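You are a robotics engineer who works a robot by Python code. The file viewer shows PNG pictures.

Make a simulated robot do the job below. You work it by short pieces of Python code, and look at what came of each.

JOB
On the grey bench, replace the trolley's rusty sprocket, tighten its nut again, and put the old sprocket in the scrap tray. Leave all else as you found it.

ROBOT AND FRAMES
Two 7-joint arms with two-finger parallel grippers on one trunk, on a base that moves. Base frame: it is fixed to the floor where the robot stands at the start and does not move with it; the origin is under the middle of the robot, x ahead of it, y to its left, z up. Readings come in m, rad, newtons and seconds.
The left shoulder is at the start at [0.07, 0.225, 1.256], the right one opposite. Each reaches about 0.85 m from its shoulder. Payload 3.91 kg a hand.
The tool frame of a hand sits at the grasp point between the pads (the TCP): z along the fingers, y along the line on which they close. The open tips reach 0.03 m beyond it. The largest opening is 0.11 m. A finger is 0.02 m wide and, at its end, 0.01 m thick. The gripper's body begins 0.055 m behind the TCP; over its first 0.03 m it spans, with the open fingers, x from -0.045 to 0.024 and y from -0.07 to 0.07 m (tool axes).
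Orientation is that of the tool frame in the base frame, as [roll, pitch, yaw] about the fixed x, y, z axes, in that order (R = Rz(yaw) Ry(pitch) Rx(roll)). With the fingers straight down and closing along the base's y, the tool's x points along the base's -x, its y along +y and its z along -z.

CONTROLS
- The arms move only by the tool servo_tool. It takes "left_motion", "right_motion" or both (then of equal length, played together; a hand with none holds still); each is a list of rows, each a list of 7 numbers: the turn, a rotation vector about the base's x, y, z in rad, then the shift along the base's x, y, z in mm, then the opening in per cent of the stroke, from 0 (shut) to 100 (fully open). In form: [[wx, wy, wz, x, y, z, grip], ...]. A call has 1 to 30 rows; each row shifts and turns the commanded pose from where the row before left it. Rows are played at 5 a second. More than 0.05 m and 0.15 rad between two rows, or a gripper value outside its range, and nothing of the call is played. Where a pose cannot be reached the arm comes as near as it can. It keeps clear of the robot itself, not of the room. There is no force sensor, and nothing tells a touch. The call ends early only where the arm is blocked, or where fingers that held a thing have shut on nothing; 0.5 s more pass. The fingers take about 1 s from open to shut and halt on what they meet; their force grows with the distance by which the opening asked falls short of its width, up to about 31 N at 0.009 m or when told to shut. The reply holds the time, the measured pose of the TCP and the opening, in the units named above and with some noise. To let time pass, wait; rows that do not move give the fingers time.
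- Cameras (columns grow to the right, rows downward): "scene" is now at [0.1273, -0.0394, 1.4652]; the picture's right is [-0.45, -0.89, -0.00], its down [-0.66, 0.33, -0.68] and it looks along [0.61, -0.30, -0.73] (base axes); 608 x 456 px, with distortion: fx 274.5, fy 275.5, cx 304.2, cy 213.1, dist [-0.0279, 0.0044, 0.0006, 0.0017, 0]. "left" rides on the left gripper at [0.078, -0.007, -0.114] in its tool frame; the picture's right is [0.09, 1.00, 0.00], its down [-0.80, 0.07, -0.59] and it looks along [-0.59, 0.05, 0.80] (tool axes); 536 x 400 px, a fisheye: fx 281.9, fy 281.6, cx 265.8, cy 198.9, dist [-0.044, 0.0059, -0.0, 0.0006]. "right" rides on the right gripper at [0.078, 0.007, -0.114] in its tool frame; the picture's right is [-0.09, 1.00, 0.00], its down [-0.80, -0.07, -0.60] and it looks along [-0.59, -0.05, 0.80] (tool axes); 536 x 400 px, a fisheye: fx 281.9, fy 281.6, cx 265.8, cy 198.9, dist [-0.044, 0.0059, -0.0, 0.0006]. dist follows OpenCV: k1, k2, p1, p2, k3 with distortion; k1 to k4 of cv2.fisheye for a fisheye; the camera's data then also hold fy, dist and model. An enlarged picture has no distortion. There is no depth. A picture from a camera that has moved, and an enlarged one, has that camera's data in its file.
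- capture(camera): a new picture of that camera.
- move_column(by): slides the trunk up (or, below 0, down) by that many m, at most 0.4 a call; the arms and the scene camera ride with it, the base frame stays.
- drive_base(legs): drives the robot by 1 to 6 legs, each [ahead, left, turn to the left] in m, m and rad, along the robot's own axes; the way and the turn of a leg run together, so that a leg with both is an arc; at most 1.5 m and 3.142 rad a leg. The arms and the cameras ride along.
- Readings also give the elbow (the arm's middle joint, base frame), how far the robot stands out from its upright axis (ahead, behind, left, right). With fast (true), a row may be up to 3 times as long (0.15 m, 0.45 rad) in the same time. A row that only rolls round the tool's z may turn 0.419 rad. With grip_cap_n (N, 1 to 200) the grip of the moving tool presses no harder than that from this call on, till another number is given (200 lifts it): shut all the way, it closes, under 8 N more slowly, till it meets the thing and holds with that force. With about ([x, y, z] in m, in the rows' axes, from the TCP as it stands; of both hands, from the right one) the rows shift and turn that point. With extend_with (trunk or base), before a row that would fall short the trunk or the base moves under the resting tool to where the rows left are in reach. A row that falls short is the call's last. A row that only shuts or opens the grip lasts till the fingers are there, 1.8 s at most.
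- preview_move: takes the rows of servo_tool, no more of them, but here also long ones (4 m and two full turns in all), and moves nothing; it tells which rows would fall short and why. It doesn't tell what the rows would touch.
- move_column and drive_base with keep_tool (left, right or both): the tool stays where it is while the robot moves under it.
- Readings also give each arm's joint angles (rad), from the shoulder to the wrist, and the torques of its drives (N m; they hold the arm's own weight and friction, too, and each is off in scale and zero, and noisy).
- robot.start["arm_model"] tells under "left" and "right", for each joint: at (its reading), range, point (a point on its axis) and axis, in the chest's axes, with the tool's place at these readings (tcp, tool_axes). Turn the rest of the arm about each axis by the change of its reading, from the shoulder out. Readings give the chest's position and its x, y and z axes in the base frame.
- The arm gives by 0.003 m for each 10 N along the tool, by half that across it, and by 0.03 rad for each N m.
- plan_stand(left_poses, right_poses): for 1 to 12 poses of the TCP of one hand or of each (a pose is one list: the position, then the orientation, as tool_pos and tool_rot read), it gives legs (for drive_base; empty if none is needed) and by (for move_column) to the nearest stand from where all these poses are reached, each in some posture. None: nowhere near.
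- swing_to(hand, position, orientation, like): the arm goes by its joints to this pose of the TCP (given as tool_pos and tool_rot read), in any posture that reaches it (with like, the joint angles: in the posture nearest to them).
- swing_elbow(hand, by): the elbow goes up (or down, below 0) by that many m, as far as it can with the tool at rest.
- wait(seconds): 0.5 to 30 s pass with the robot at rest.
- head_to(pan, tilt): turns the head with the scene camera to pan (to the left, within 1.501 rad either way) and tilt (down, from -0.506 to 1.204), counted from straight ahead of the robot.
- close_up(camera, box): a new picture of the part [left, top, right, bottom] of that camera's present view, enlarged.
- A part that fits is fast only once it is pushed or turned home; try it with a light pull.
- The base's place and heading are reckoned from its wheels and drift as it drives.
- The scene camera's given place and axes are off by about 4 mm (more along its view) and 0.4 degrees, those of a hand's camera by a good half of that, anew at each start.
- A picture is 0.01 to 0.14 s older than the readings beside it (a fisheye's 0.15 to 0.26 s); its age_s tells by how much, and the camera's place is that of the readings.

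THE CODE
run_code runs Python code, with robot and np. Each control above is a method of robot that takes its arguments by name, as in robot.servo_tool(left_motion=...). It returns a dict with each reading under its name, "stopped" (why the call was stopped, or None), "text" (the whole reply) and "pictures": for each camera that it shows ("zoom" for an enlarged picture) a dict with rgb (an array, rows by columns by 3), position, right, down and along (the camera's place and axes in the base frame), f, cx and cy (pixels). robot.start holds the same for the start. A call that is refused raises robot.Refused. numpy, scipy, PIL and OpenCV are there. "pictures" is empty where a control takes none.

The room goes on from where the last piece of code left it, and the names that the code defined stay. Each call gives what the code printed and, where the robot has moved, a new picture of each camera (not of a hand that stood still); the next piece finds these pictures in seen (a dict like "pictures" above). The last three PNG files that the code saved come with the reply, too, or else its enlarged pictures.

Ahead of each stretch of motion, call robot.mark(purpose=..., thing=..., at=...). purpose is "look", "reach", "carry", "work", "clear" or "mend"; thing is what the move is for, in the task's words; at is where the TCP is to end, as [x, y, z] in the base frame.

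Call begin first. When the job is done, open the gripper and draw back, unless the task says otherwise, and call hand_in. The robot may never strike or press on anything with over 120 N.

Request:
begin()

```text
The code runs in /workdir/runs/start0.
time_s: 0.0
left_tool_pos: [0.5095, -0.0486, 1.1415]
left_tool_rot: [-3.141, -0.001, 3.142]
left_gripper_width: 0.1102
left_joint angles: [2.122, -0.058, -1.894, 1.194, -1.459, 0.635, 2.768]
left_joint torques: [15.18, 4.4, 7.01, -5.27, -0.11, 0.01, 0.01]
left_elbow: [0.3269, 0.1879, 1.4067]
right_tool_pos: [0.3632, -0.4091, 1.0551]
right_tool_rot: [3.139, -0.003, -3.14]
right_gripper_width: 0.1099
right_joint angles: [-0.005, 1.887, 0.04, 2.094, -1.436, 0.286, 2.119]
right_joint torques: [8.06, 11.26, 7.99, -2.0, 0.01, 0.06, -0.12]
right_elbow: [0.0903, -0.5102, 1.3464]
trunk travel left (down, up): [-0.751, 0.189]
robot x, y, heading: [-0.0017, 0.0008, -0.003]
stands out: [0.56, 0.265, 0.28, 0.589]
chest position: [0.004, -0.0023, 1.2556]
chest axes: [[1.0, 0.0, -0.0037], [0.0, 1.0, 0.0023], [0.0037, -0.0023, 1.0]]
head pan, tilt: [-0.464, 0.82]
at 0 s; pictures: scene, right, left
```

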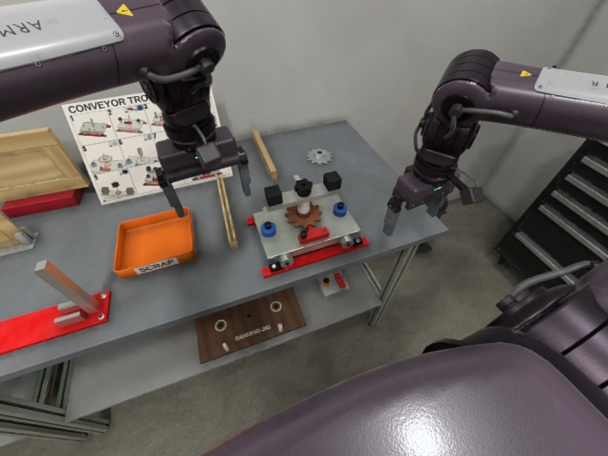

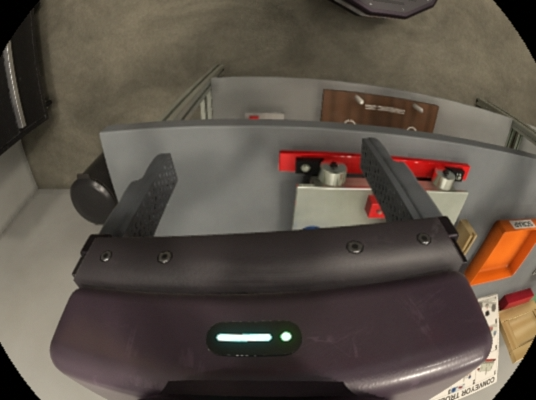

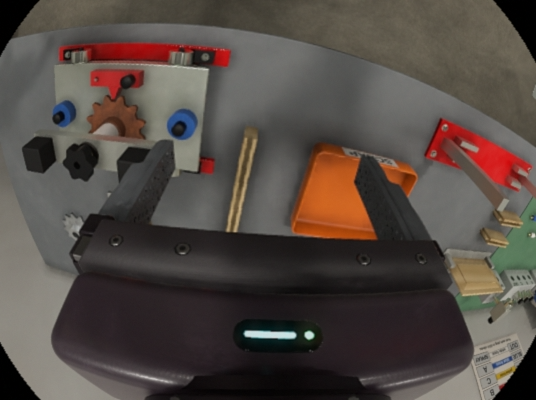

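```python
from PIL import Image
import cv2
def save(p,name): Image.fromarray(p['rgb']).save(name)
r=robot.close_up(camera='scene',box=[240,150,380,290]); save(r['pictures']['zoom'],'a.png'); print(r['text'])
r=robot.close_up(camera='scene',box=[55,85,235,215]); save(r['pictures']['zoom'],'b.png')
r=robot.close_up(camera='left',box=[10,30,240,210]); save(r['pictures']['zoom'],'c.png')
print(robot.start.keys()); print({k:v for k,v in r['pictures']['zoom'].items() if k!='rgb'}); print(robot.start['arm_model'])
```

```text
3.24 times; it has an f, cx and cy of its own
dict_keys(['stopped', 'text', 'time_s', 'left_tool_pos', 'left_tool_rot', 'left_gripper_width', 'left_joint angles', 'left_joint torques', 'left_elbow', 'right_tool_pos', 'right_tool_rot', 'right_gripper_width', 'right_joint angles', 'right_joint torques', 'right_elbow', 'trunk travel left (down, up)', 'robot x, y, heading', 'stands out', 'chest position', 'chest axes', 'head pan, tilt', 'pictures', 'arm_model'])
{'position': array([ 0.4329, -0.056 ,  1.2559]), 'right': array([-8.740e-02,  9.962e-01, -6.000e-04]), 'down': array([0.8007, 0.0707, 0.5949]), 'along': array([ 0.5927,  0.0515, -0.8038]), 'f': 243.2, 'cx': 521.4, 'cy': 521.4, 'age_s': 0.234}
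{'left': {'at': [2.12249, -0.05742, -1.89421, 1.19433, -1.45979, 0.636, 2.76757], 'range': [[-1.15192, 2.96706], [-0.40143, 2.56563], [-2.56563, 2.56563], [0.03491, 2.51327], [-1.46608, 1.46608], [-2.00713, 2.00713], [-3.00197, 3.00197]], 'point': [[0.0654, 0.1578, 0.0001], [0.0654, 0.2278, -0.0001], [0.1418, 0.2228, 0.0473], [0.3223, 0.192, 0.1519], [0.4582, -0.059, 0.1405], [0.5002, -0.043, 0.0804], [0.5006, -0.0432, 0.0254]], 'axis': [[0.0, -1.0, 0.0023], [-0.5273, 0.0019, 0.8497], [-0.8483, 0.0562, -0.5265], [0.5154, 0.3154, -0.7968], [-0.7443, -0.296, -0.5987], [-0.3649, 0.931, -0.0065], [-0.0078, 0.004, 1.0]], 'slides': [False, False, False, False, False, False, False], 'tcp': [0.5017, -0.0437, -0.1096], 'tool_axes': [[-1.0, 0.0003, -0.0078], [0.0004, 1.0, -0.004], [0.0078, -0.004, -1.0]]}, 'right': {'at': [-0.00611, 1.88583, 0.03997, 2.09352, -1.43623, 0.28588, 2.11953], 'range': [[-1.15192, 2.96706], [-0.40143, 2.56563], [-2.56563, 2.56563], [0.03491, 2.51327], [-1.46608, 1.46608], [-2.00713, 2.00713], [-3.00197, 3.00197]], 'point': [[0.0654, -0.1522, 0.0008], [0.0654, -0.2222, 0.0009], [0.0655, -0.3077, 0.029], [0.0856, -0.5069, 0.0952], [0.3423, -0.385, 0.0654], [0.3538, -0.4033, -0.0064], [0.3541, -0.4035, -0.0614]], 'axis': [[0.0, -1.0, 0.0023], [-1.0, 0.0, 0.0024], [0.0007, -0.9501, 0.312], [-0.0377, 0.3117, 0.9494], [0.4995, -0.817, 0.2881], [0.8526, 0.5226, 0.0035], [0.0063, -0.0035, -1.0]], 'slides': [False, False, False, False, False, False, False], 'tcp': [0.355, -0.404, -0.1964], 'tool_axes': [[-1.0, -0.0011, -0.0063], [-0.0011, 1.0, -0.0035], [0.0063, -0.0035, -1.0]]}}
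at 0 s; pictures: a.png, b.png, c.png
```

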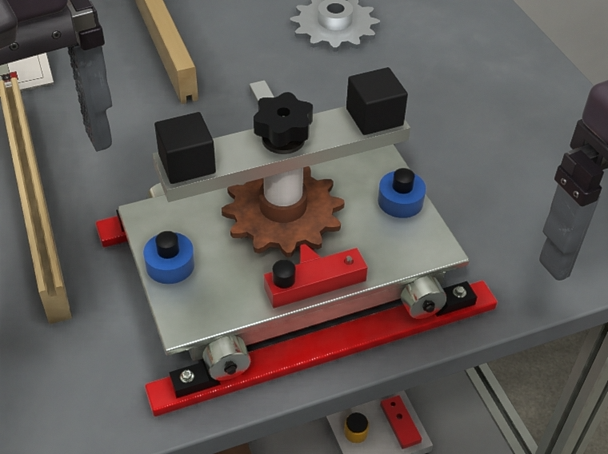

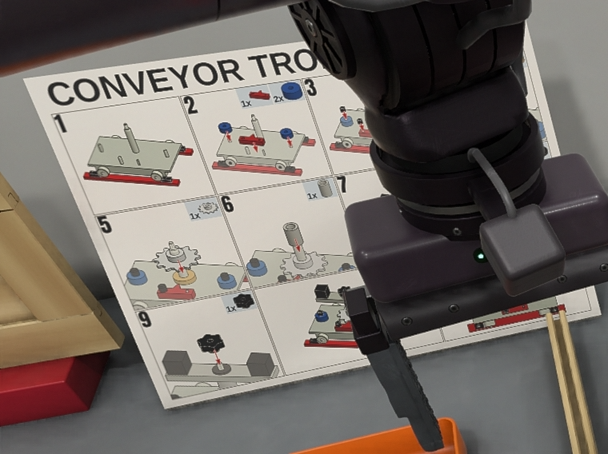

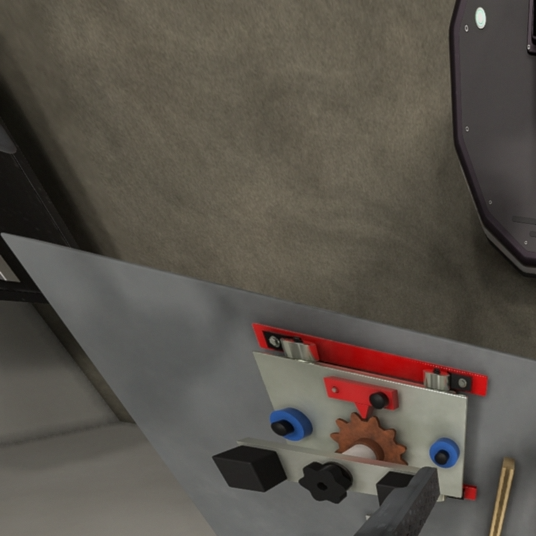

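```python
def zoom(cam,box,name=None):
    p=robot.close_up(camera=cam,box=box)['pictures']['zoom']
    if name: save(p,name)
    return p
def montage(ps,name,cols=2):
    ims=[p['rgb'] if isinstance(p,dict) else p for p in ps]
    h=max(i.shape[0] for i in ims); w=max(i.shape[1] for i in ims)
    rows=(len(ims)+cols-1)//cols
    M=np.zeros((rows*h,cols*w,3),np.uint8)
    for k,i in enumerate(ims): M[(k//cols)*h:(k//cols)*h+i.shape[0],(k%cols)*w:(k%cols)*w+i.shape[1]]=i
    Image.fromarray(M).save(name)
montage([zoom('scene',b) for b in ([60,95,160,160],[75,135,175,205],[130,85,230,160],[135,140,235,215])],'a.png')
montage([zoom('scene',b) for b in ([265,165,345,225],[270,195,350,255],[290,135,350,180],[190,110,300,260])],'b.png')
```

```text
at 0 s; pictures: a.png, b.png
```

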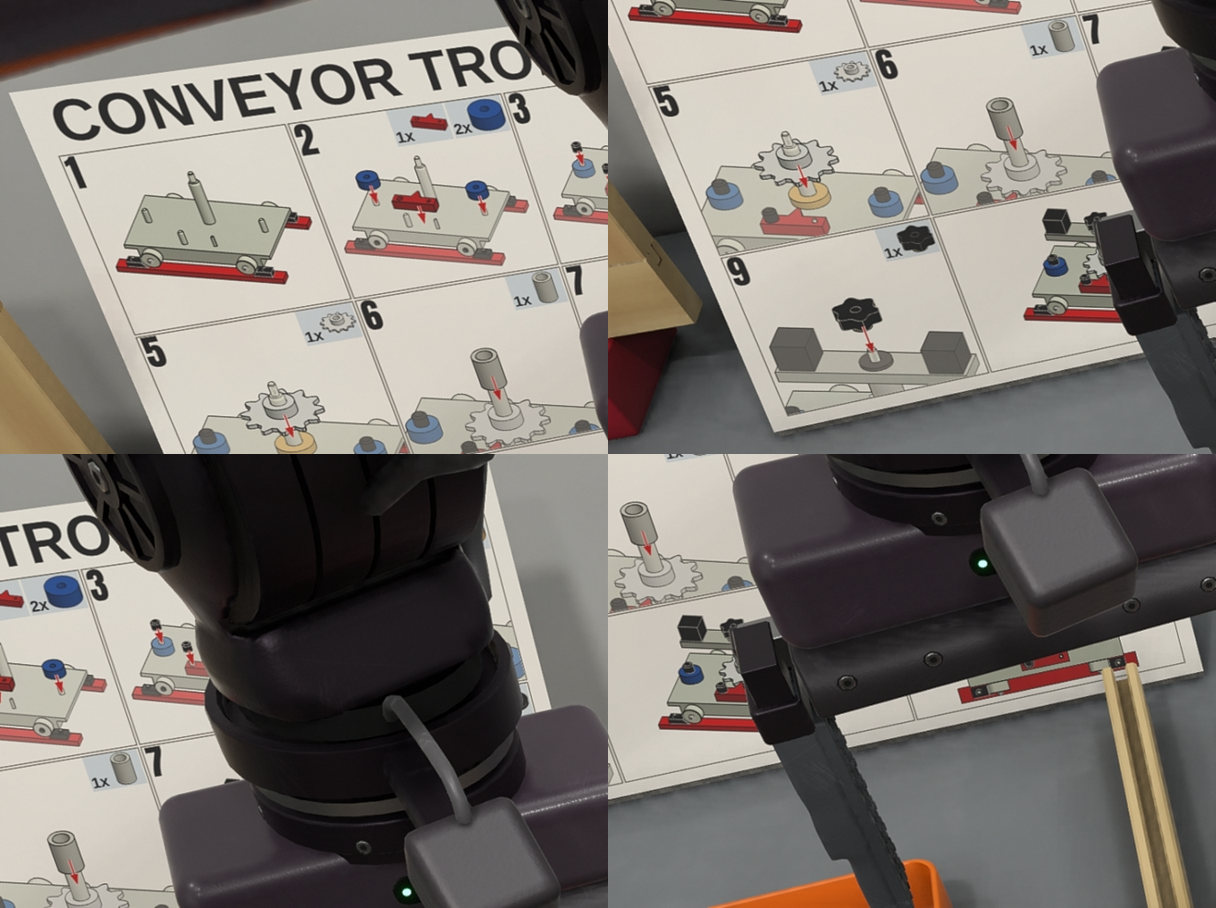

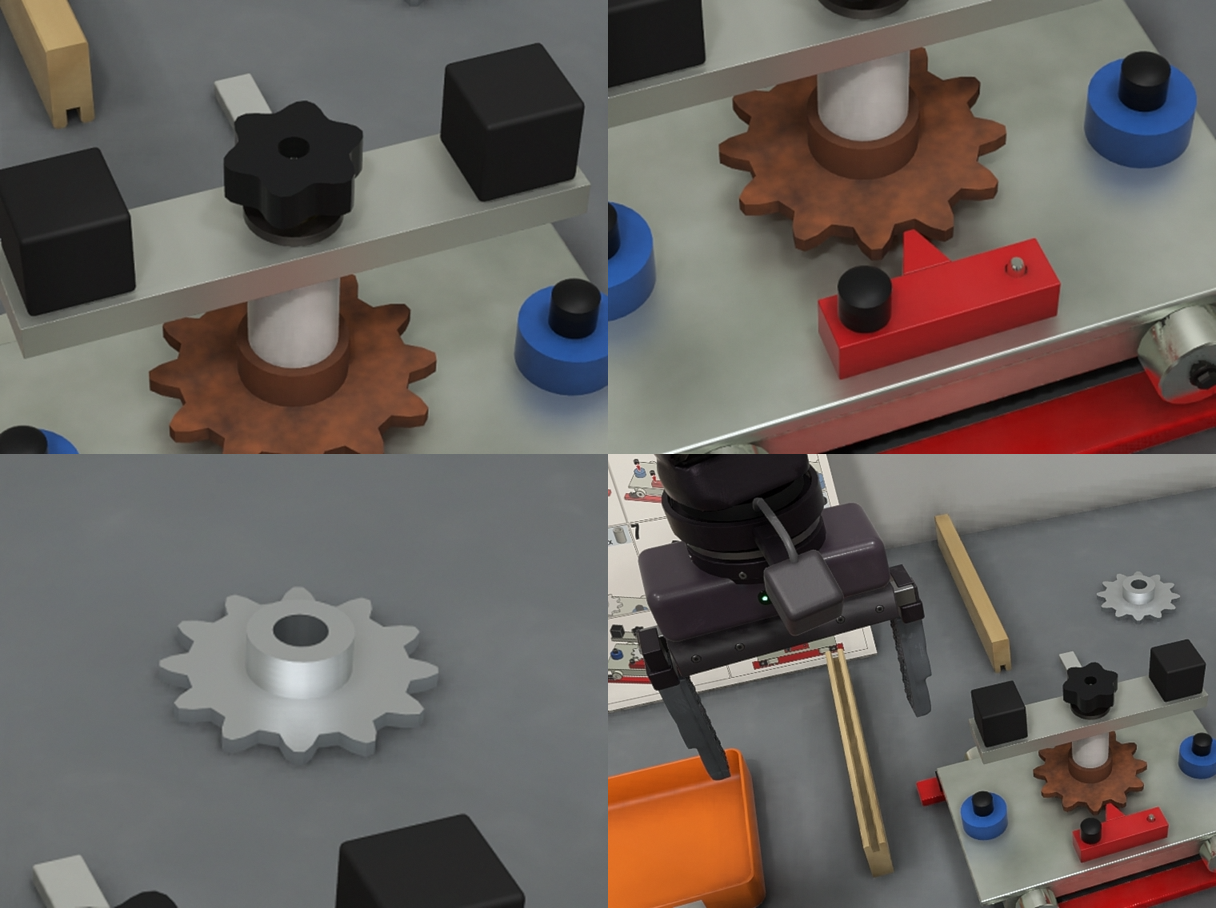

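```python
Z={}
Z['l1']=zoom('left',[15,110,155,215]); Z['l2']=zoom('left',[60,50,170,150]); Z['l3']=zoom('left',[40,180,120,260]); Z['r1']=zoom('right',[270,130,480,250])
montage([Z['l1'],Z['l2'],Z['l3'],Z['r1']],'a.png')
for k in Z: print(k,Z[k]['rgb'].shape,{a:b for a,b in Z[k].items() if a!='rgb'})
for k,p in robot.start['pictures'].items(): print(k,{a:b for a,b in p.items() if a!='rgb'})
```

```text
l1 (536, 536, 3) {'position': array([ 0.4329, -0.056 ,  1.2559]), 'right': array([-8.740e-02,  9.962e-01, -6.000e-04]), 'down': array([0.8007, 0.0707, 0.5949]), 'along': array([ 0.5927,  0.0515, -0.8038]), 'f': 543.8, 'cx': 763.3, 'cy': 380.3, 'age_s': 0.234}
l2 (536, 536, 3) {'position': array([ 0.4329, -0.056 ,  1.2559]), 'right': array([-8.740e-02,  9.962e-01, -6.000e-04]), 'down': array([0.8007, 0.0707, 0.5949]), 'along': array([ 0.5927,  0.0515, -0.8038]), 'f': 732.3, 'cx': 799.4, 'cy': 624.7, 'age_s': 0.234}
l3 (536, 536, 3) {'position': array([ 0.4329, -0.056 ,  1.2559]), 'right': array([-8.740e-02,  9.962e-01, -6.000e-04]), 'down': array([0.8007, 0.0707, 0.5949]), 'along': array([ 0.5927,  0.0515, -0.8038]), 'f': 1010.6, 'cx': 1120.2, 'cy': 161.9, 'age_s': 0.234}
r1 (536, 536, 3) {'position': array([ 0.285 , -0.4011,  1.1695]), 'right': array([0.0863, 0.9963, 0.002 ]), 'down': array([ 0.8008, -0.0705,  0.5947]), 'along': array([ 0.5927, -0.0497, -0.8039]), 'f': 532.9, 'cx': -8.1, 'cy': 291.5, 'age_s': 0.176}
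scene {'position': array([ 0.1273, -0.0394,  1.4652]), 'right': array([-4.483e-01, -8.939e-01, -4.000e-04]), 'down': array([-0.6567,  0.3296, -0.6783]), 'along': array([ 0.6065, -0.3038, -0.7348]), 'f': 274.5, 'cx': 304.2, 'cy': 213.1, 'fy': 275.5, 'dist': array([-0.0279,  0.0044,  0.0006,  0.0017,  0.    ]), 'model': 'radial', 'age_s': 0.049}
right {'position': array([ 0.285 , -0.4011,  1.1695]), 'right': array([0.0863, 0.9963, 0.002 ]), 'down': array([ 0.8008, -0.0705,  0.5947]), 'along': array([ 0.5927, -0.0497, -0.8039]), 'f': 281.9, 'cx': 265.8, 'cy': 198.9, 'fy': 281.6, 'dist': array([-0.044 ,  0.0059, -0.    ,  0.0006]), 'model': 'fisheye', 'age_s': 0.176}
left {'position': array([ 0.4329, -0.056 ,  1.2559]), 'right': array([-8.740e-02,  9.962e-01, -6.000e-04]), 'down': array([0.8007, 0.0707, 0.5949]), 'along': array([ 0.5927,  0.0515, -0.8038]), 'f': 281.9, 'cx': 265.8, 'cy': 198.9, 'fy': 281.6, 'dist': array([-0.044 ,  0.0059, -0.    ,  0.0006]), 'model': 'fisheye', 'age_s': 0.234}
at 0 s; pictures: a.png
```

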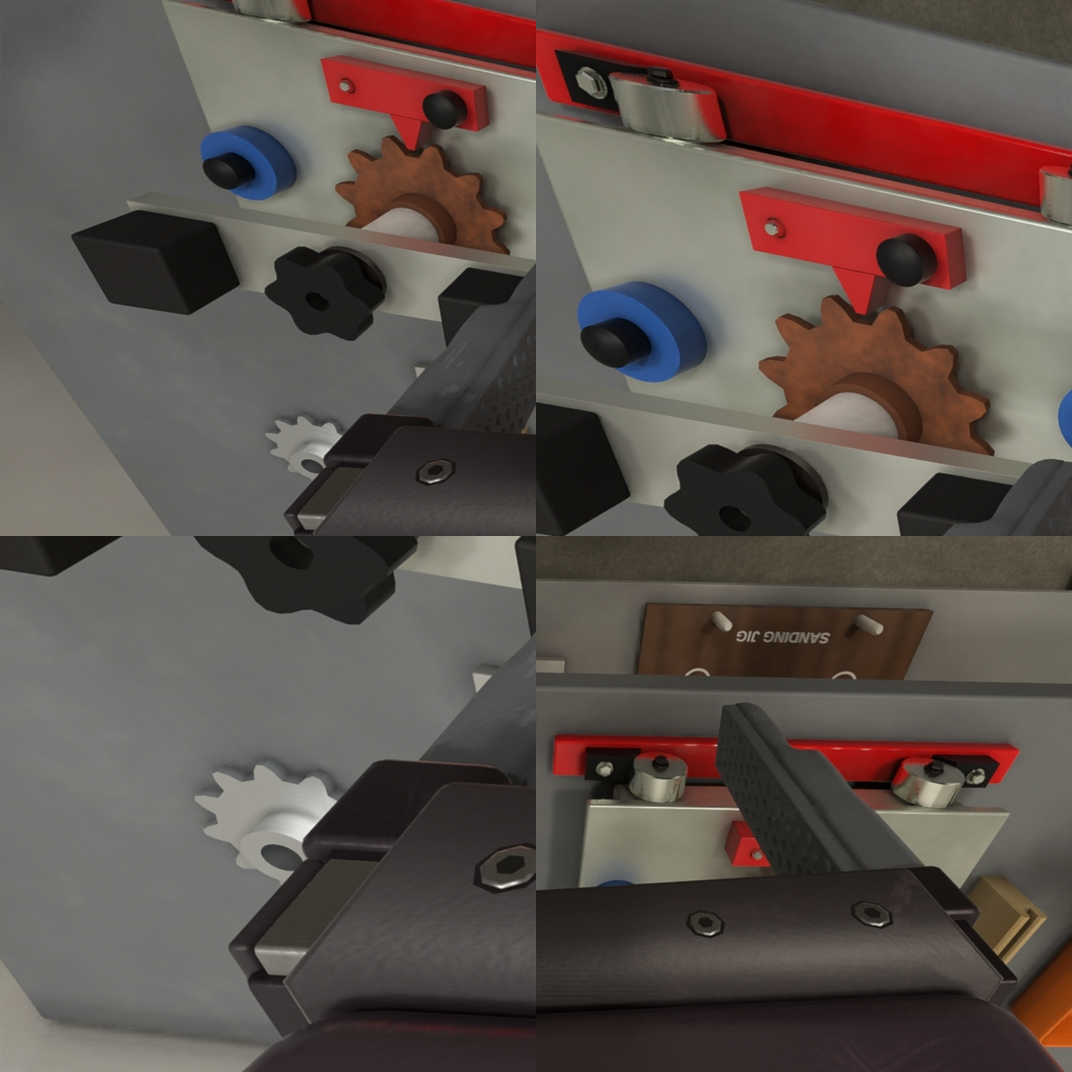

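```python
from scipy.spatial.transform import Rotation as Rot
from scipy.optimize import least_squares
np.set_printoptions(precision=4,suppress=True,linewidth=160)
def axes(p):
    M=np.array([p['right'],p['down'],p['along']],float).T
    U,S,Vt=np.linalg.svd(M); return U@Vt
def ray(p,u,v):
    m=p.get('model')
    K=np.array([[p['f'],0,p['cx']],[0,p.get('fy',p['f']),p['cy']],[0,0,1.]])
    pt=np.array([[[u,v]]],float)
    if m=='fisheye': x,y=cv2.fisheye.undistortPoints(pt,K,np.array(p['dist'],float))[0,0]
    elif m=='radial': x,y=cv2.undistortPoints(pt,K,np.array(p['dist'],float))[0,0]
    else: x,y=(u-p['cx'])/p['f'],(v-p['cy'])/p['f']
    d=axes(p)@np.array([x,y,1.]); return np.array(p['position'],float),d/np.linalg.norm(d)
def proj(p,X):
    X=np.atleast_2d(np.array(X,float)); c=(X-p['position'])@axes(p)
    m=p.get('model')
    K=np.array([[p['f'],0,p['cx']],[0,p.get('fy',p['f']),p['cy']],[0,0,1.]])
    if m=='fisheye': return cv2.fisheye.projectPoints(c[:,None],np.zeros(3),np.zeros(3),K,np.array(p['dist'],float))[0][:,0]
    if m=='radial': return cv2.projectPoints(c[:,None],np.zeros(3),np.zeros(3),K,np.array(p['dist'],float))[0][:,0]
    return np.c_[p['f']*c[:,0]/c[:,2]+p['cx'],p['f']*c[:,1]/c[:,2]+p['cy']]
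def onz(p,u,v,z):
    o,d=ray(p,u,v); return o+d*(z-o[2])/d[2]
def tri(*obs):
    A=np.zeros((3,3));b=np.zeros(3);rs=[]
    for p,u,v in obs:
        o,d=ray(p,u,v);P=np.eye(3)-np.outer(d,d);A+=P;b+=P@o;rs.append((o,P))
    X=np.linalg.solve(A,b); return X,np.array([np.linalg.norm(P@(X-o)) for o,P in rs])*1000
Z['s0']=zoom('scene',[240,150,380,290])
Z['s1']=zoom('scene',[265,165,345,225]);Z['s2']=zoom('scene',[270,195,350,255]);Z['s3']=zoom('scene',[290,135,350,180]);Z['s4']=zoom('scene',[190,110,300,260])
print('nut top',tri((Z['s1'],293,147),(Z['l1'],317,301)))
print('pawl pin',tri((Z['s2'],1017-608,262),(Z['l2'],772-536,230),(Z['r1'],757-536,855-536)))
print('pawl cap',tri((Z['s2'],864-608,285),(Z['l2'],900-536,262)))
print('blue R cap',tri((Z['s2'],1146-608,68),(Z['l2'],606-536,345)))
print('new spr',tri((Z['s3'],300,630-454),(Z['l3'],281,858-536)))
print('bolt R',tri((Z['s0'],460,291),(Z['l2'],590-536,83),(Z['r1'],604-536,770-536)))
print('bolt L',tri((Z['s0'],187,375),(Z['r1'],978-536,777-536)))
print('plate corner R',tri((Z['s0'],468,260),(Z['r1'],588-536,806-536)))
print('plate corner L',tri((Z['s0'],165,350),(Z['r1'],1008-536,812-536)))
print('tab',tri((Z['s1'],250,73),(Z['l3'],477,694-536)))
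print('cubeR',tri((Z['s1'],582,101),(Z['l1'],72,235)))
print('bar corner',tri((Z['s1'],590,183),(Z['l1'],127,202)))
print('pawl tip',tri((Z['s2'],910-608,231),(Z['l2'],862-536,315)))
```

```text
nut top (array([ 0.5797, -0.2639,  1.0193]), array([1.3004, 1.3004]))
pawl pin (array([ 0.5008, -0.2812,  0.922 ]), array([1.8046, 1.2605, 0.7256]))
pawl cap (array([ 0.5062, -0.2265,  0.9344]), array([1.7719, 1.7719]))
blue R cap (array([ 0.552 , -0.3633,  0.9309]), array([1.6459, 1.6459]))
new spr (array([ 0.8651, -0.4729,  0.8699]), array([0.6902, 0.6902]))
bolt R (array([ 0.4607, -0.3672,  0.8762]), array([1.315 , 1.074 , 0.3486]))
bolt L (array([ 0.4827, -0.1348,  0.8837]), array([1.1368, 1.1368]))
plate corner R (array([ 0.4723, -0.3797,  0.8983]), array([0.4433, 0.4433]))
plate corner L (array([ 0.4968, -0.1249,  0.904 ]), array([1.7119, 1.7119]))
tab (array([ 0.7026, -0.3021,  0.9332]), array([11.6265, 11.6265]))
cubeR (array([ 0.5524, -0.3555,  1.0241]), array([1.5657, 1.5657]))
bar corner (array([ 0.5491, -0.3607,  0.9895]), array([0.9216, 0.9216]))
pawl tip (array([ 0.5337, -0.2582,  0.9158]), array([1.4658, 1.4658]))
at 0 s; pictures: 019_zoom.png, 020_zoom.png, 021_zoom.png
```

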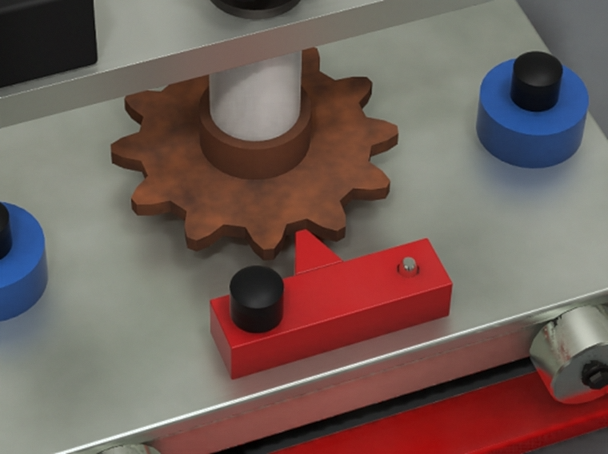

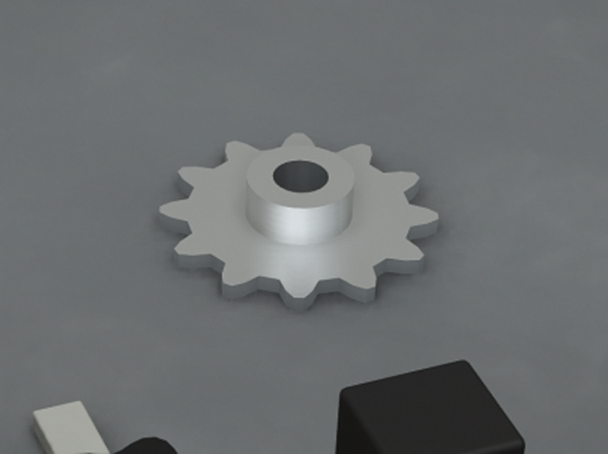

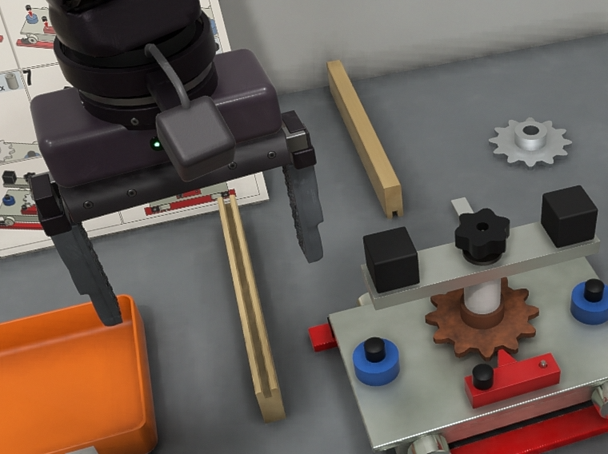

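```python
def ortho(p,z,x0,x1,y0,y1,res=0.001,grid=0.05):
    xs=np.arange(x1,x0,-res); ys=np.arange(y1,y0,-res)
    X,Y=np.meshgrid(xs,ys,indexing='ij')
    uv=proj(p,np.c_[X.ravel(),Y.ravel(),np.full(X.size,z)]).reshape(X.shape+(2,)).astype(np.float32)
    im=cv2.remap(p['rgb'],uv[...,0],uv[...,1],cv2.INTER_CUBIC).copy()
    if grid:
        for x in np.arange(np.ceil(x0/grid)*grid,x1,grid):
            r=int(round((x1-x)/res)); ov=im.copy(); cv2.line(ov,(0,r),(im.shape[1],r),(0,255,255),1); im=cv2.addWeighted(im,.7,ov,.3,0); cv2.putText(im,'%.2f'%x,(0,r),0,.4,(255,255,0),1)
        for y in np.arange(np.ceil(y0/grid)*grid,y1,grid):
            c=int(round((y1-y)/res)); ov=im.copy(); cv2.line(ov,(c,0),(c,im.shape[0]),(0,255,255),1); im=cv2.addWeighted(im,.7,ov,.3,0); cv2.putText(im,'%.2f'%y,(c,12),0,.4,(255,255,0),1)
    return im
Z['sw']=zoom('scene',[90,90,460,330])
Image.fromarray(ortho(Z['sw'],0.85,0.35,1.15,-0.8,0.35)).save('a.png')
Z['tab']=zoom('scene',[280,165,315,192]);Z['tabl']=zoom('left',[85,170,135,215])
montage([Z['tab'],Z['tabl']],'b.png')
Image.fromarray(ortho(robot.start['pictures']['left'],0.85,0.35,1.15,-0.8,0.35)).save('c.png')
```

```text
at 0 s; pictures: a.png, b.png, c.png
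```

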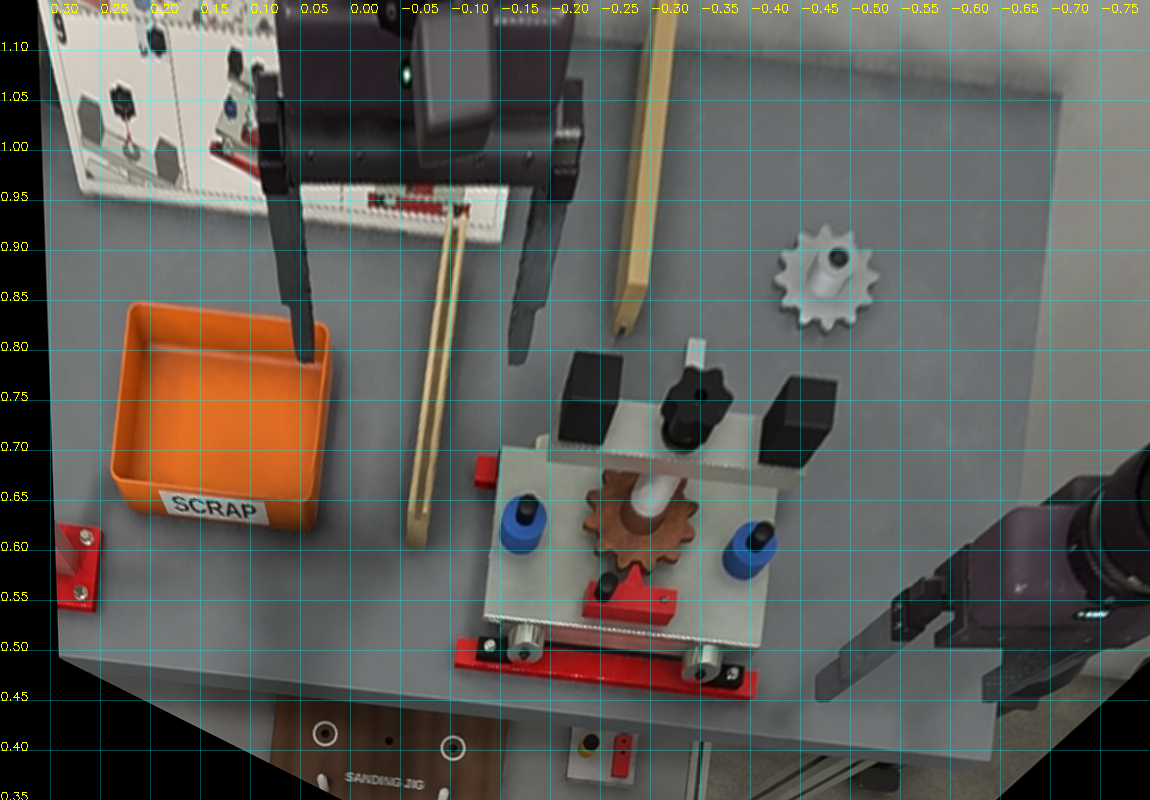

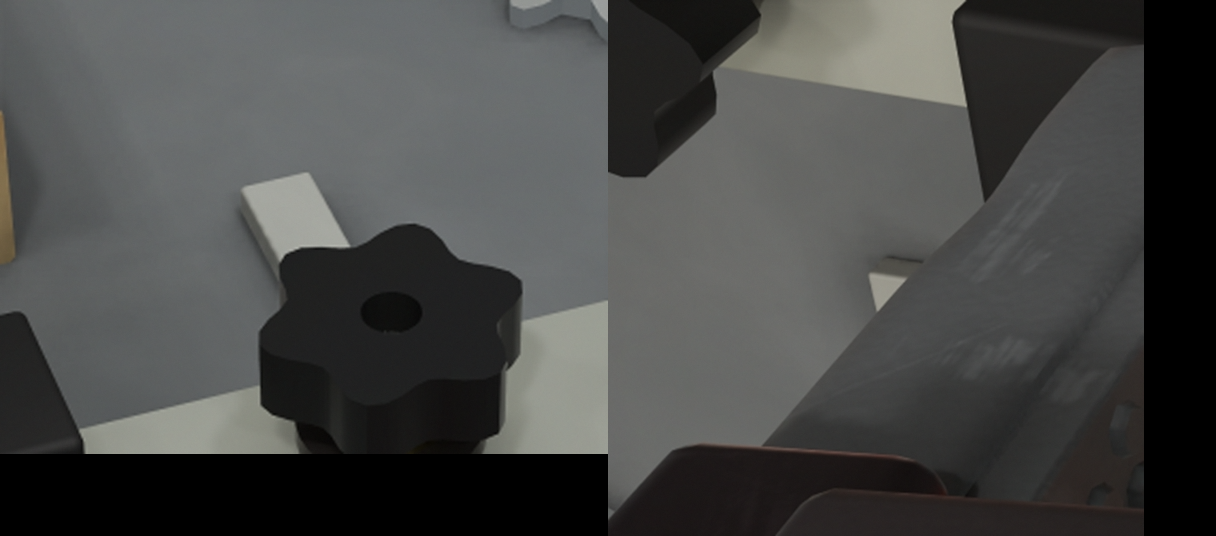

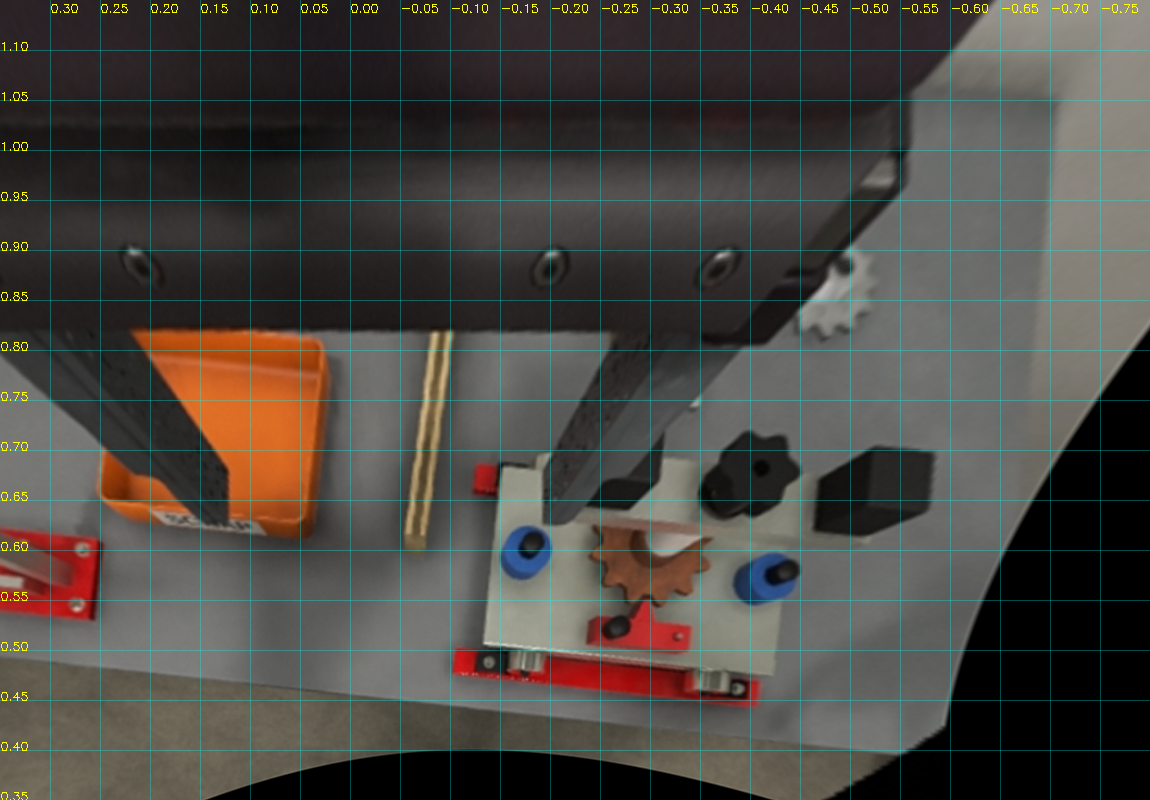

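```python
pi=np.pi
def pose(x,y,z,yaw=0): return [x,y,z,pi,0,pi+yaw]
for L,R in [(None,[pose(.58,-.264,1.03),pose(.58,-.264,.94),pose(.865,-.473,.885)]),
            ([pose(.58,-.264,.94),pose(.58,-.264,1.06),pose(.71,.13,.89)],[pose(.58,-.264,1.03),pose(.58,-.264,.94),pose(.865,-.473,.885)]),
            (None,[pose(.58,-.264,1.03),pose(.58,-.264,.94),pose(.865,-.473,.885),pose(.70,.11,.89)])]:
    try:
        kw={'right_poses':R}
        if L: kw['left_poses']=L
        print(robot.plan_stand(**kw)['text'])
    except Exception as e: print(e)
Z['rb']=zoom('right',[280,0,480,130]);Z['lb']=zoom('left',[170,0,370,100]);Z['sb']=zoom('scene',[40,230,440,456]);Z['rb2']=zoom('right',[150,20,330,140])
montage([Z['rb'],Z['lb'],Z['sb'],Z['rb2']],'a.png')
Z['lb2']=zoom('left',[10,30,240,210]);Z['rb3']=zoom('right',[200,0,536,200])
montage([Z['lb2'],Z['rb3'],zoom('scene',[75,112,110,140]),zoom('scene',[98,175,135,202])],'b.png')
```

```text
legs: [[0.3, -0.15, 0.0]]
by: -0.1
legs: [[0.3, -0.15, 0.0]]
by: -0.2
legs: [[0.225, 0.0, 0.0], [0.0, 0.0, 0.262]]
by: 0.0
at 0 s; pictures: scene, a.png, b.png
```

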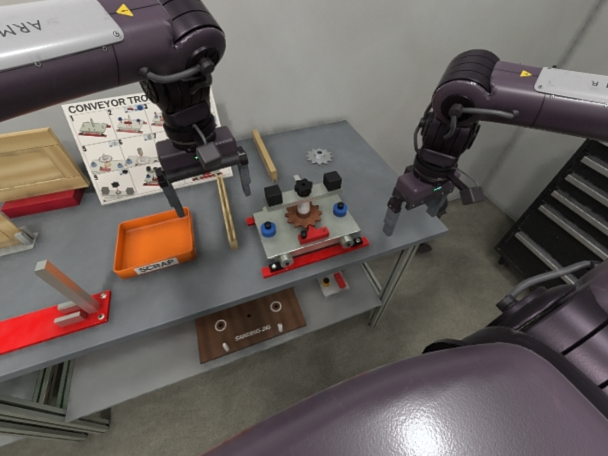

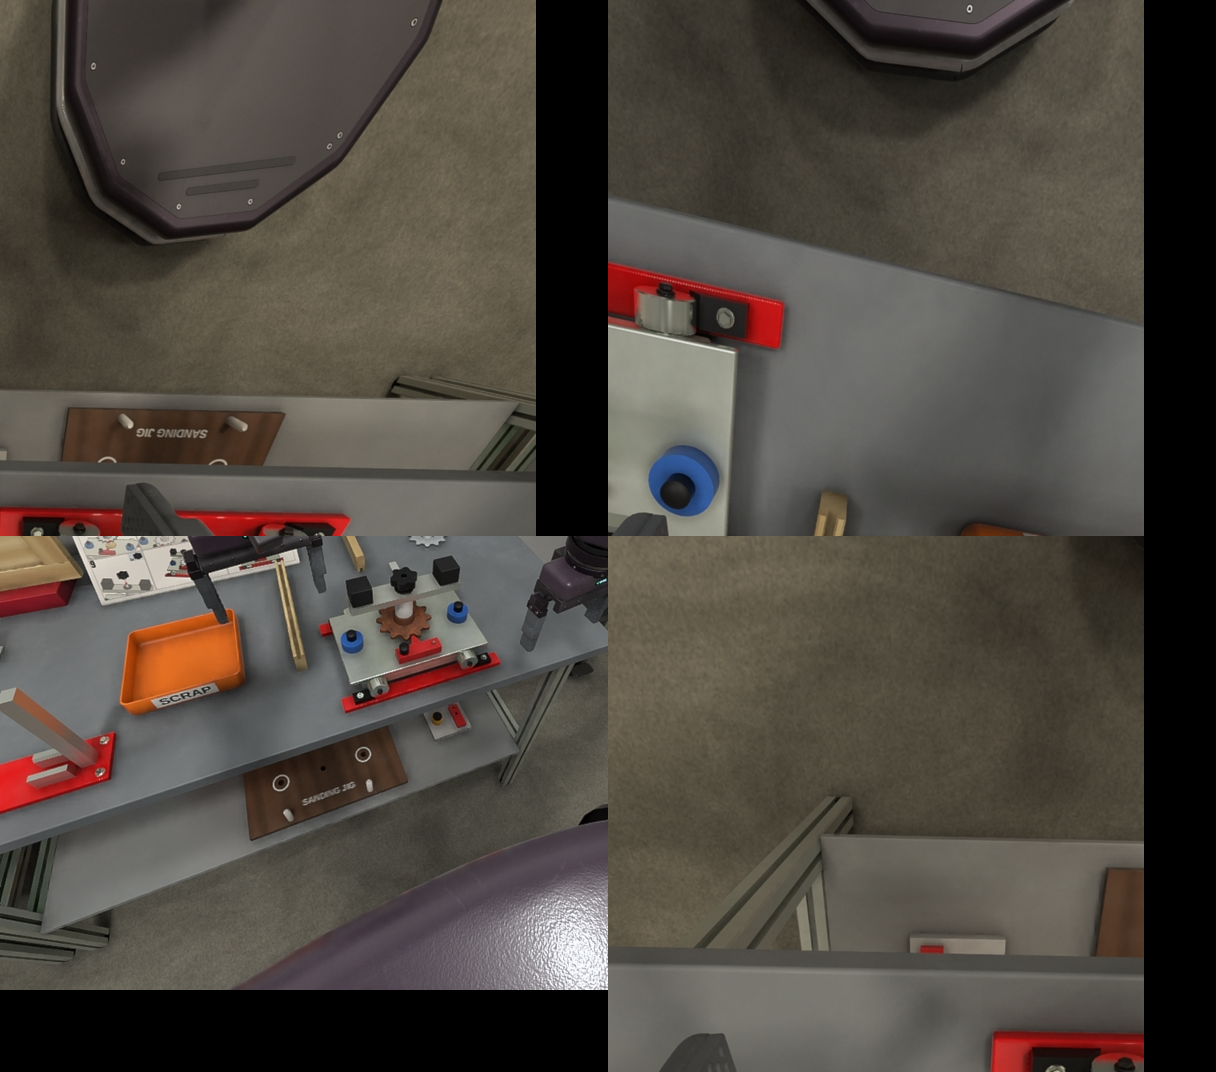

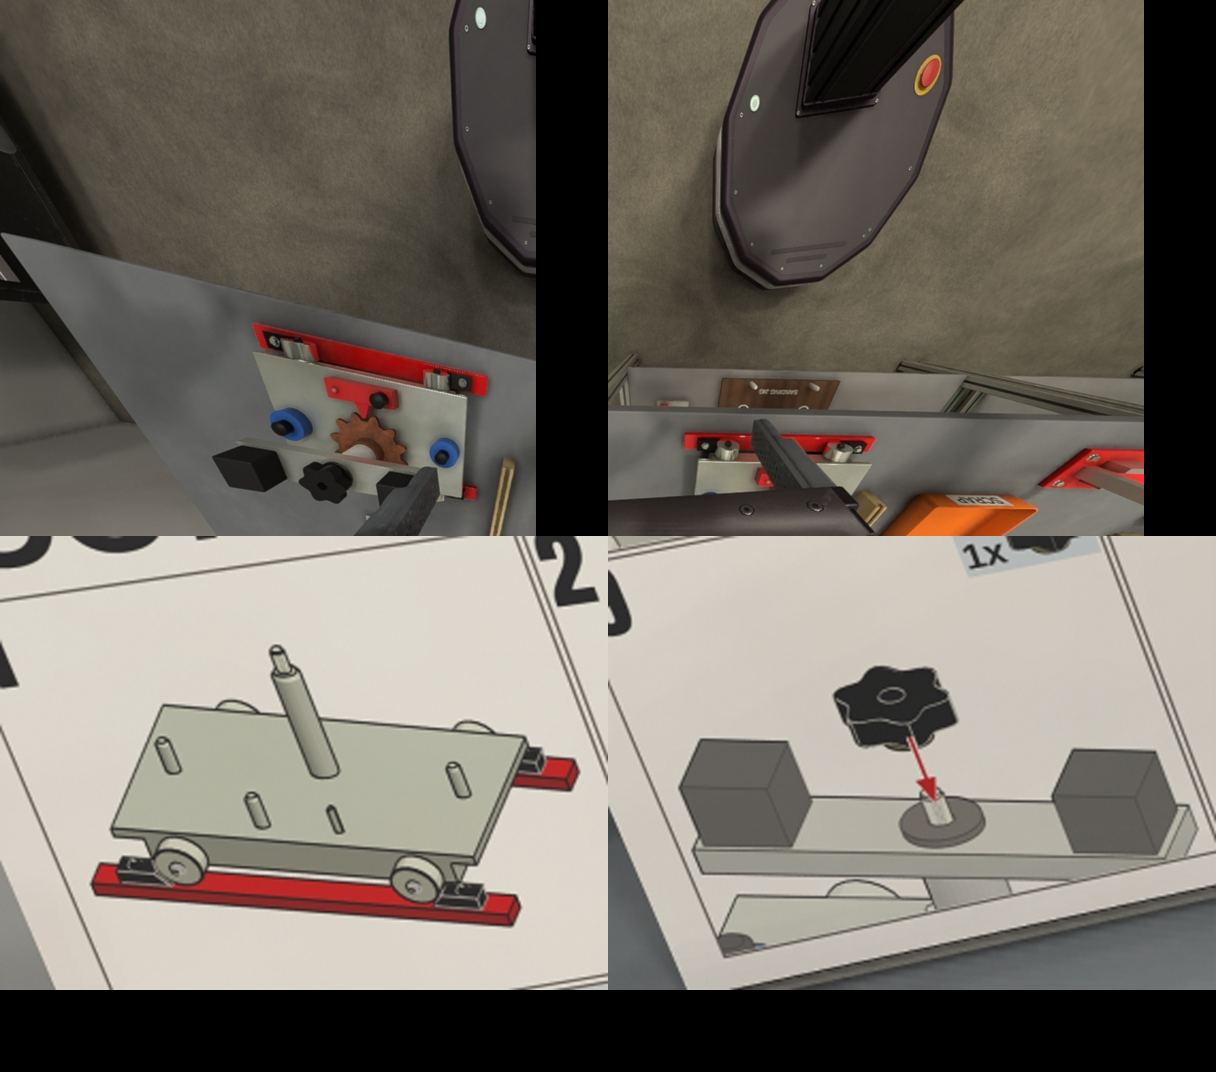

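```python
print('leg R foot',onz(Z['sb'],505,787-536,0),onz(Z['rb2'],842-608,797-536,0))
print('leg L foot',onz(Z['sb'],108,945-536,0),onz(Z['rb'],400,376,0))
print('shelf corner R',tri((Z['sb'],519,750-536),(Z['rb2'],822-608,838-536)))
print('shelf corner L',tri((Z['sb'],44,933-536),(Z['rb'],516,403)))
print('base screw',tri((Z['rb'],123,161),(Z['lb2'],490,202)),tri((Z['rb'],179,207),(Z['lb2'],526,243)),tri((Z['rb'],93,66),(Z['lb2'],467,129)))
for z in (0.15,0.25):
  for uv in [(150,243),(93,205),(55,110),(250,232),(340,165)]: print(z,onz(Z['rb'],*uv,z))
AM=robot.start['arm_model']
def fk(side,q,full=False):
    m=AM[side]; R=np.eye(3); t=np.zeros(3); pts=[];ax=[]
    for i in range(7):
        p=np.array(m['point'][i]);a=np.array(m['axis'][i]);a=a/np.linalg.norm(a)
        pts.append(R@p+t);ax.append(R@a)
        Ri=Rot.from_rotvec(a*(q[i]-m['at'][i])).as_matrix()
        t=R@(p-Ri@p)+t; R=R@Ri
    P=R@np.array(m['tcp'])+t; T=R@np.array(m['tool_axes']).T
    return (P,T,pts,ax) if full else (P,T)
for s in AM:
    P,T,pts,ax=fk(s,np.zeros(7),True); print(s,P,T,np.array(pts),np.array(ax),sep='\n')
```

```text
leg R foot [ 0.4418 -0.596   0.    ] [ 0.4461 -0.6     0.    ]
leg L foot [0.5867 0.6699 0.    ] [0.5863 0.691  0.    ]
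shelf corner R (array([ 0.4441, -0.5787,  0.3145]), array([0.0822, 0.0822]))
shelf corner L (array([0.572 , 0.6391, 0.3276]), array([0.6076, 0.6076]))
base screw (array([ 0.1561, -0.1614,  0.2739]), array([0.4711, 0.4711])) (array([ 0.2183, -0.0631,  0.2748]), array([0.4749, 0.4749])) (array([ 0.0545, -0.2155,  0.2717]), array([0.8605, 0.8605]))
0.15 [ 0.2577 -0.0618  0.15  ]
0.15 [ 0.1928 -0.1771  0.15  ]
0.15 [ 0.067  -0.2509  0.15  ]
0.15 [0.2577 0.1277 0.15  ]
0.15 [0.1773 0.2601 0.15  ]
0.25 [ 0.2604 -0.0951  0.25  ]
0.25 [ 0.2018 -0.1991  0.25  ]
0.25 [ 0.0884 -0.2657  0.25  ]
0.25 [0.2604 0.0758 0.25  ]
0.25 [0.1879 0.1952 0.25  ]
left
[ 0.0685  0.226  -0.85  ]
[[-1.      0.      0.0037]
 [-0.      1.     -0.0023]
 [-0.0037 -0.0023 -1.    ]]
[[ 0.0654  0.1578  0.0001]
 [ 0.0654  0.2278 -0.    ]
 [ 0.0657  0.2277 -0.0901]
 [ 0.0865  0.2272 -0.2999]
 [ 0.0675  0.2266 -0.585 ]
 [ 0.0678  0.2264 -0.66  ]
 [ 0.068   0.2263 -0.715 ]]
[[ 0.     -1.      0.0023]
 [ 1.     -0.      0.0037]
 [-0.0037  0.0023  1.    ]
 [ 0.0001 -1.      0.0024]
 [ 1.     -0.      0.0036]
 [-0.0001 -1.      0.0024]
 [-0.0037  0.0023  1.    ]]
right
[ 0.0686 -0.2241 -0.849 ]
[[-1.     -0.0001  0.0038]
 [-0.0001  1.     -0.0022]
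 [-0.0038 -0.0022 -1.    ]]
[[ 0.0654 -0.1522  0.0008]
 [ 0.0654 -0.2222  0.0009]
 [ 0.0658 -0.2224 -0.0891]
 [ 0.0865 -0.2229 -0.2989]
 [ 0.0675 -0.2236 -0.584 ]
 [ 0.0678 -0.2237 -0.659 ]
 [ 0.068  -0.2238 -0.714 ]]
[[ 0.     -1.      0.0023]
 [-1.     -0.     -0.0037]
 [ 0.0037 -0.0023 -1.    ]
 [-0.     -1.      0.0022]
 [-1.     -0.     -0.0037]
 [ 0.0001 -1.      0.0021]
 [ 0.0038 -0.0022 -1.    ]]
at 0 s; pictures: none, as the robot has not moved
```

```python
print('cabinet',onz(robot.start['pictures']['scene'],500,258,0),onz(robot.start['pictures']['scene'],530,290,0))
st=robot.start
def Rtool(yaw=0,tilt=0):
    # yaw about base z ; tilt: fingers lean toward -tool x (away from camera side)
    return (Rot.from_euler('z',yaw)*Rot.from_euler('y',-tilt)*Rot.from_euler('xyz',[pi,0,pi]))
def prev(side,wps,shift=(0,0,0),st=None):
    st=st or robot.start
    P=np.array(st[side+'_tool_pos']);R=Rot.from_euler('xyz',st[side+'_tool_rot']);rows=[]
    for p,r in wps:
        p=np.array(p)-shift
        rows.append(list((r*R.inv()).as_rotvec())+list((p-P)*1000)+[100]);P,R=p,r
    return robot.preview_move(**{side+'_motion':[[float(x) for x in r] for r in rows]})
for sh in [(0.19,-0.15,0),(0.19,-0.15,-0.08)]:
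    print('----',sh)
    r=prev('right',[([.58,-.264,1.08],Rtool(0)),([.58,-.264,1.03],Rtool(0)),([.58,-.264,1.03],Rtool(1.5)),([.58,-.264,1.03],Rtool(3)),([.58,-.264,1.03],Rtool(4.5)),([.58,-.264,1.03],Rtool(5.2))],sh);print(r['text'])
    r=prev('right',[([.58,-.264,1.08],Rtool(0)),([.58,-.264,.94],Rtool(0)),([.58,-.264,1.08],Rtool(0)),([.58,-.52,.89],Rtool(0)),([.865,-.473,.95],Rtool(0)),([.865,-.473,.885],Rtool(0))],sh);print(r['text'])
    r=prev('left',[([.58,-.264,1.08],Rtool(0)),([.58,-.264,.94],Rtool(0)),([.58,-.264,1.08],Rtool(0)),([.54,.08,.885],Rtool(0)),([.72,.13,.89],Rtool(0))],sh);print(r['text'])
print(r.keys())
```

```text
cabinet [ 0.431  -1.5859  0.    ] [ 0.2007 -1.5508  0.    ]
---- (0.19, -0.15, 0)
right hand would fall short: row 2 (row 2: joint 1, 5, 7 at its end (1 is at the shoulder); short by 0.03 m and 0.0 rad; another posture of the arm reaches the last pose; with extend_with the robot looks for a place from which the rows are in reach)
right hand would fall short: row 2, 3, 5, 6 (row 2: joint 1, 5, 7 at its end (1 is at the shoulder); short by 0.128 m and 0.0 rad; another posture of the arm reaches the last pose; with extend_with the robot looks for a place from which the rows are in reach)
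left hand would fall short: row 1, 2, 3, 4 (row 1: joint 5, 7 at its end (1 is at the shoulder); short by 0.064 m and 0.0 rad; another posture of the arm reaches the last pose; with extend_with the robot looks for a place from which the rows are in reach)
---- (0.19, -0.15, -0.08)
every row is in reach
right hand would fall short: row 2, 3, 5, 6 (row 2: joint 5, 7 at its end (1 is at the shoulder); short by 0.083 m and 0.0 rad; another posture of the arm reaches the last pose; with extend_with the robot looks for a place from which the rows are in reach)
left hand would fall short: row 1, 2, 3, 4, 5 (row 1: joint 5, 7 at its end (1 is at the shoulder); short by 0.047 m and 0.0 rad; another posture of the arm reaches the last pose; with extend_with the robot looks for a place from which the rows are in reach)
dict_keys(['stopped', 'text', 'left hand would fall short', 'pictures'])
at 0 s; pictures: scene
```

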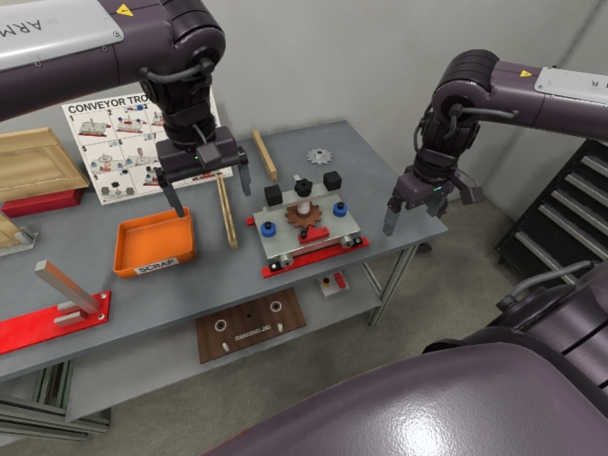

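```python
RNG=np.array(AM['right']['range'])
def ik(side,P,R,q0,chest,iters=80,wn=0.0,lim=True):
    q=np.array(q0,float); Pc=np.array(P)-chest; Rm=R.as_matrix()
    for it in range(iters):
        p,T,pts,ax=fk(side,q,True)
        e=np.r_[Pc-p,0.3*Rot.from_matrix(Rm@T.T).as_rotvec()]
        if np.linalg.norm(e)<2e-4: break
        J=np.array([np.r_[np.cross(a,p-pt),0.3*a] for a,pt in zip(ax,pts)]).T
        free=np.ones(7,bool)
        for _ in range(3):
            Jf=J*free; dq=Jf.T@np.linalg.solve(Jf@Jf.T+1e-4*np.eye(6),e)
            bad=((q<=RNG[:,0]+1e-6)&(dq<0))|((q>=RNG[:,1]-1e-6)&(dq>0)); bad[6]=False
            if not bad.any(): break
            free&=~bad
        dq*=min(1,0.4/np.abs(dq).max()); q7=q[6]+dq[6]; q=np.clip(q+dq,RNG[:,0],RNG[:,1]); q[6]=(q7+pi)%(2*pi)-pi
    return q,np.linalg.norm(e),pts[3]+chest
import time
def scan(side,P,R,chest):
    # analytic sweep over q7: walk back from the tool to the shoulder
    P0,T0,pts,ax=fk(side,np.zeros(7),True); S=pts[1]
    out=[]
    G=R.as_matrix()@T0.T; g=np.array(P)-chest-G@P0
    Sl=G.T@(S-g)  # shoulder seen from the hand, zero configuration
    def rot(i,a,x): return Rot.from_rotvec(np.outer(a,ax[i])).apply(x-pts[i])+pts[i]
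    q6s=np.linspace(-2.007,2.007,400)
    for q7 in np.arange(-pi,pi,0.05):
        s7=rot(6,[q7],Sl)[0]; s6=rot(5,q6s,s7)
        v=s6-pts[4]; n=ax[3]; a=ax[4]
        # q5 so that shoulder lies in the elbow plane
        A=v@n-(v@a)*(a@n); B=np.cross(a,v)@n; q5=np.arctan(-A/B)
        s5=rot(4,q5,s6); f=np.linalg.norm(s5-pts[3],axis=1)-np.linalg.norm(S-pts[3])
        for k in np.where((f[:-1]*f[1:]<0)&(np.abs(np.diff(q5))<1))[0]:
            if abs(q5[k])>1.466: continue
            u=s5[k]-pts[3]; w=S-pts[3]; q4=np.arctan2(np.cross(u,w)@n,u@w)
            if not RNG[3,0]<q4<RNG[3,1]: continue
            Rr=Rot.from_rotvec(ax[3]*q4)*Rot.from_rotvec(ax[4]*q5[k])*Rot.from_rotvec(ax[5]*q6s[k])*Rot.from_rotvec(ax[6]*q7)
            e=(Rot.from_matrix(G)*Rr.inv()).as_euler('YXZ'); sg=1 if side=='left' else -1
            for ee in (e,np.array([e[0]+pi,pi-e[1],e[2]+pi])):
                q=(np.array([-ee[0],sg*ee[1],sg*ee[2]])+pi)%(2*pi)-pi
                if np.all(q>RNG[:3,0]) and np.all(q<RNG[:3,1]): out.append(np.r_[q,q4,q5[k],q6s[k],q7])
    return np.array(out)
import matplotlib
```

```text
Traceback (most recent call last):
  File "code9", line 43, in <module>
    import matplotlib
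ModuleNotFoundError: No module named 'matplotlib'
at 0 s; pictures: none, as the robot has not moved
```

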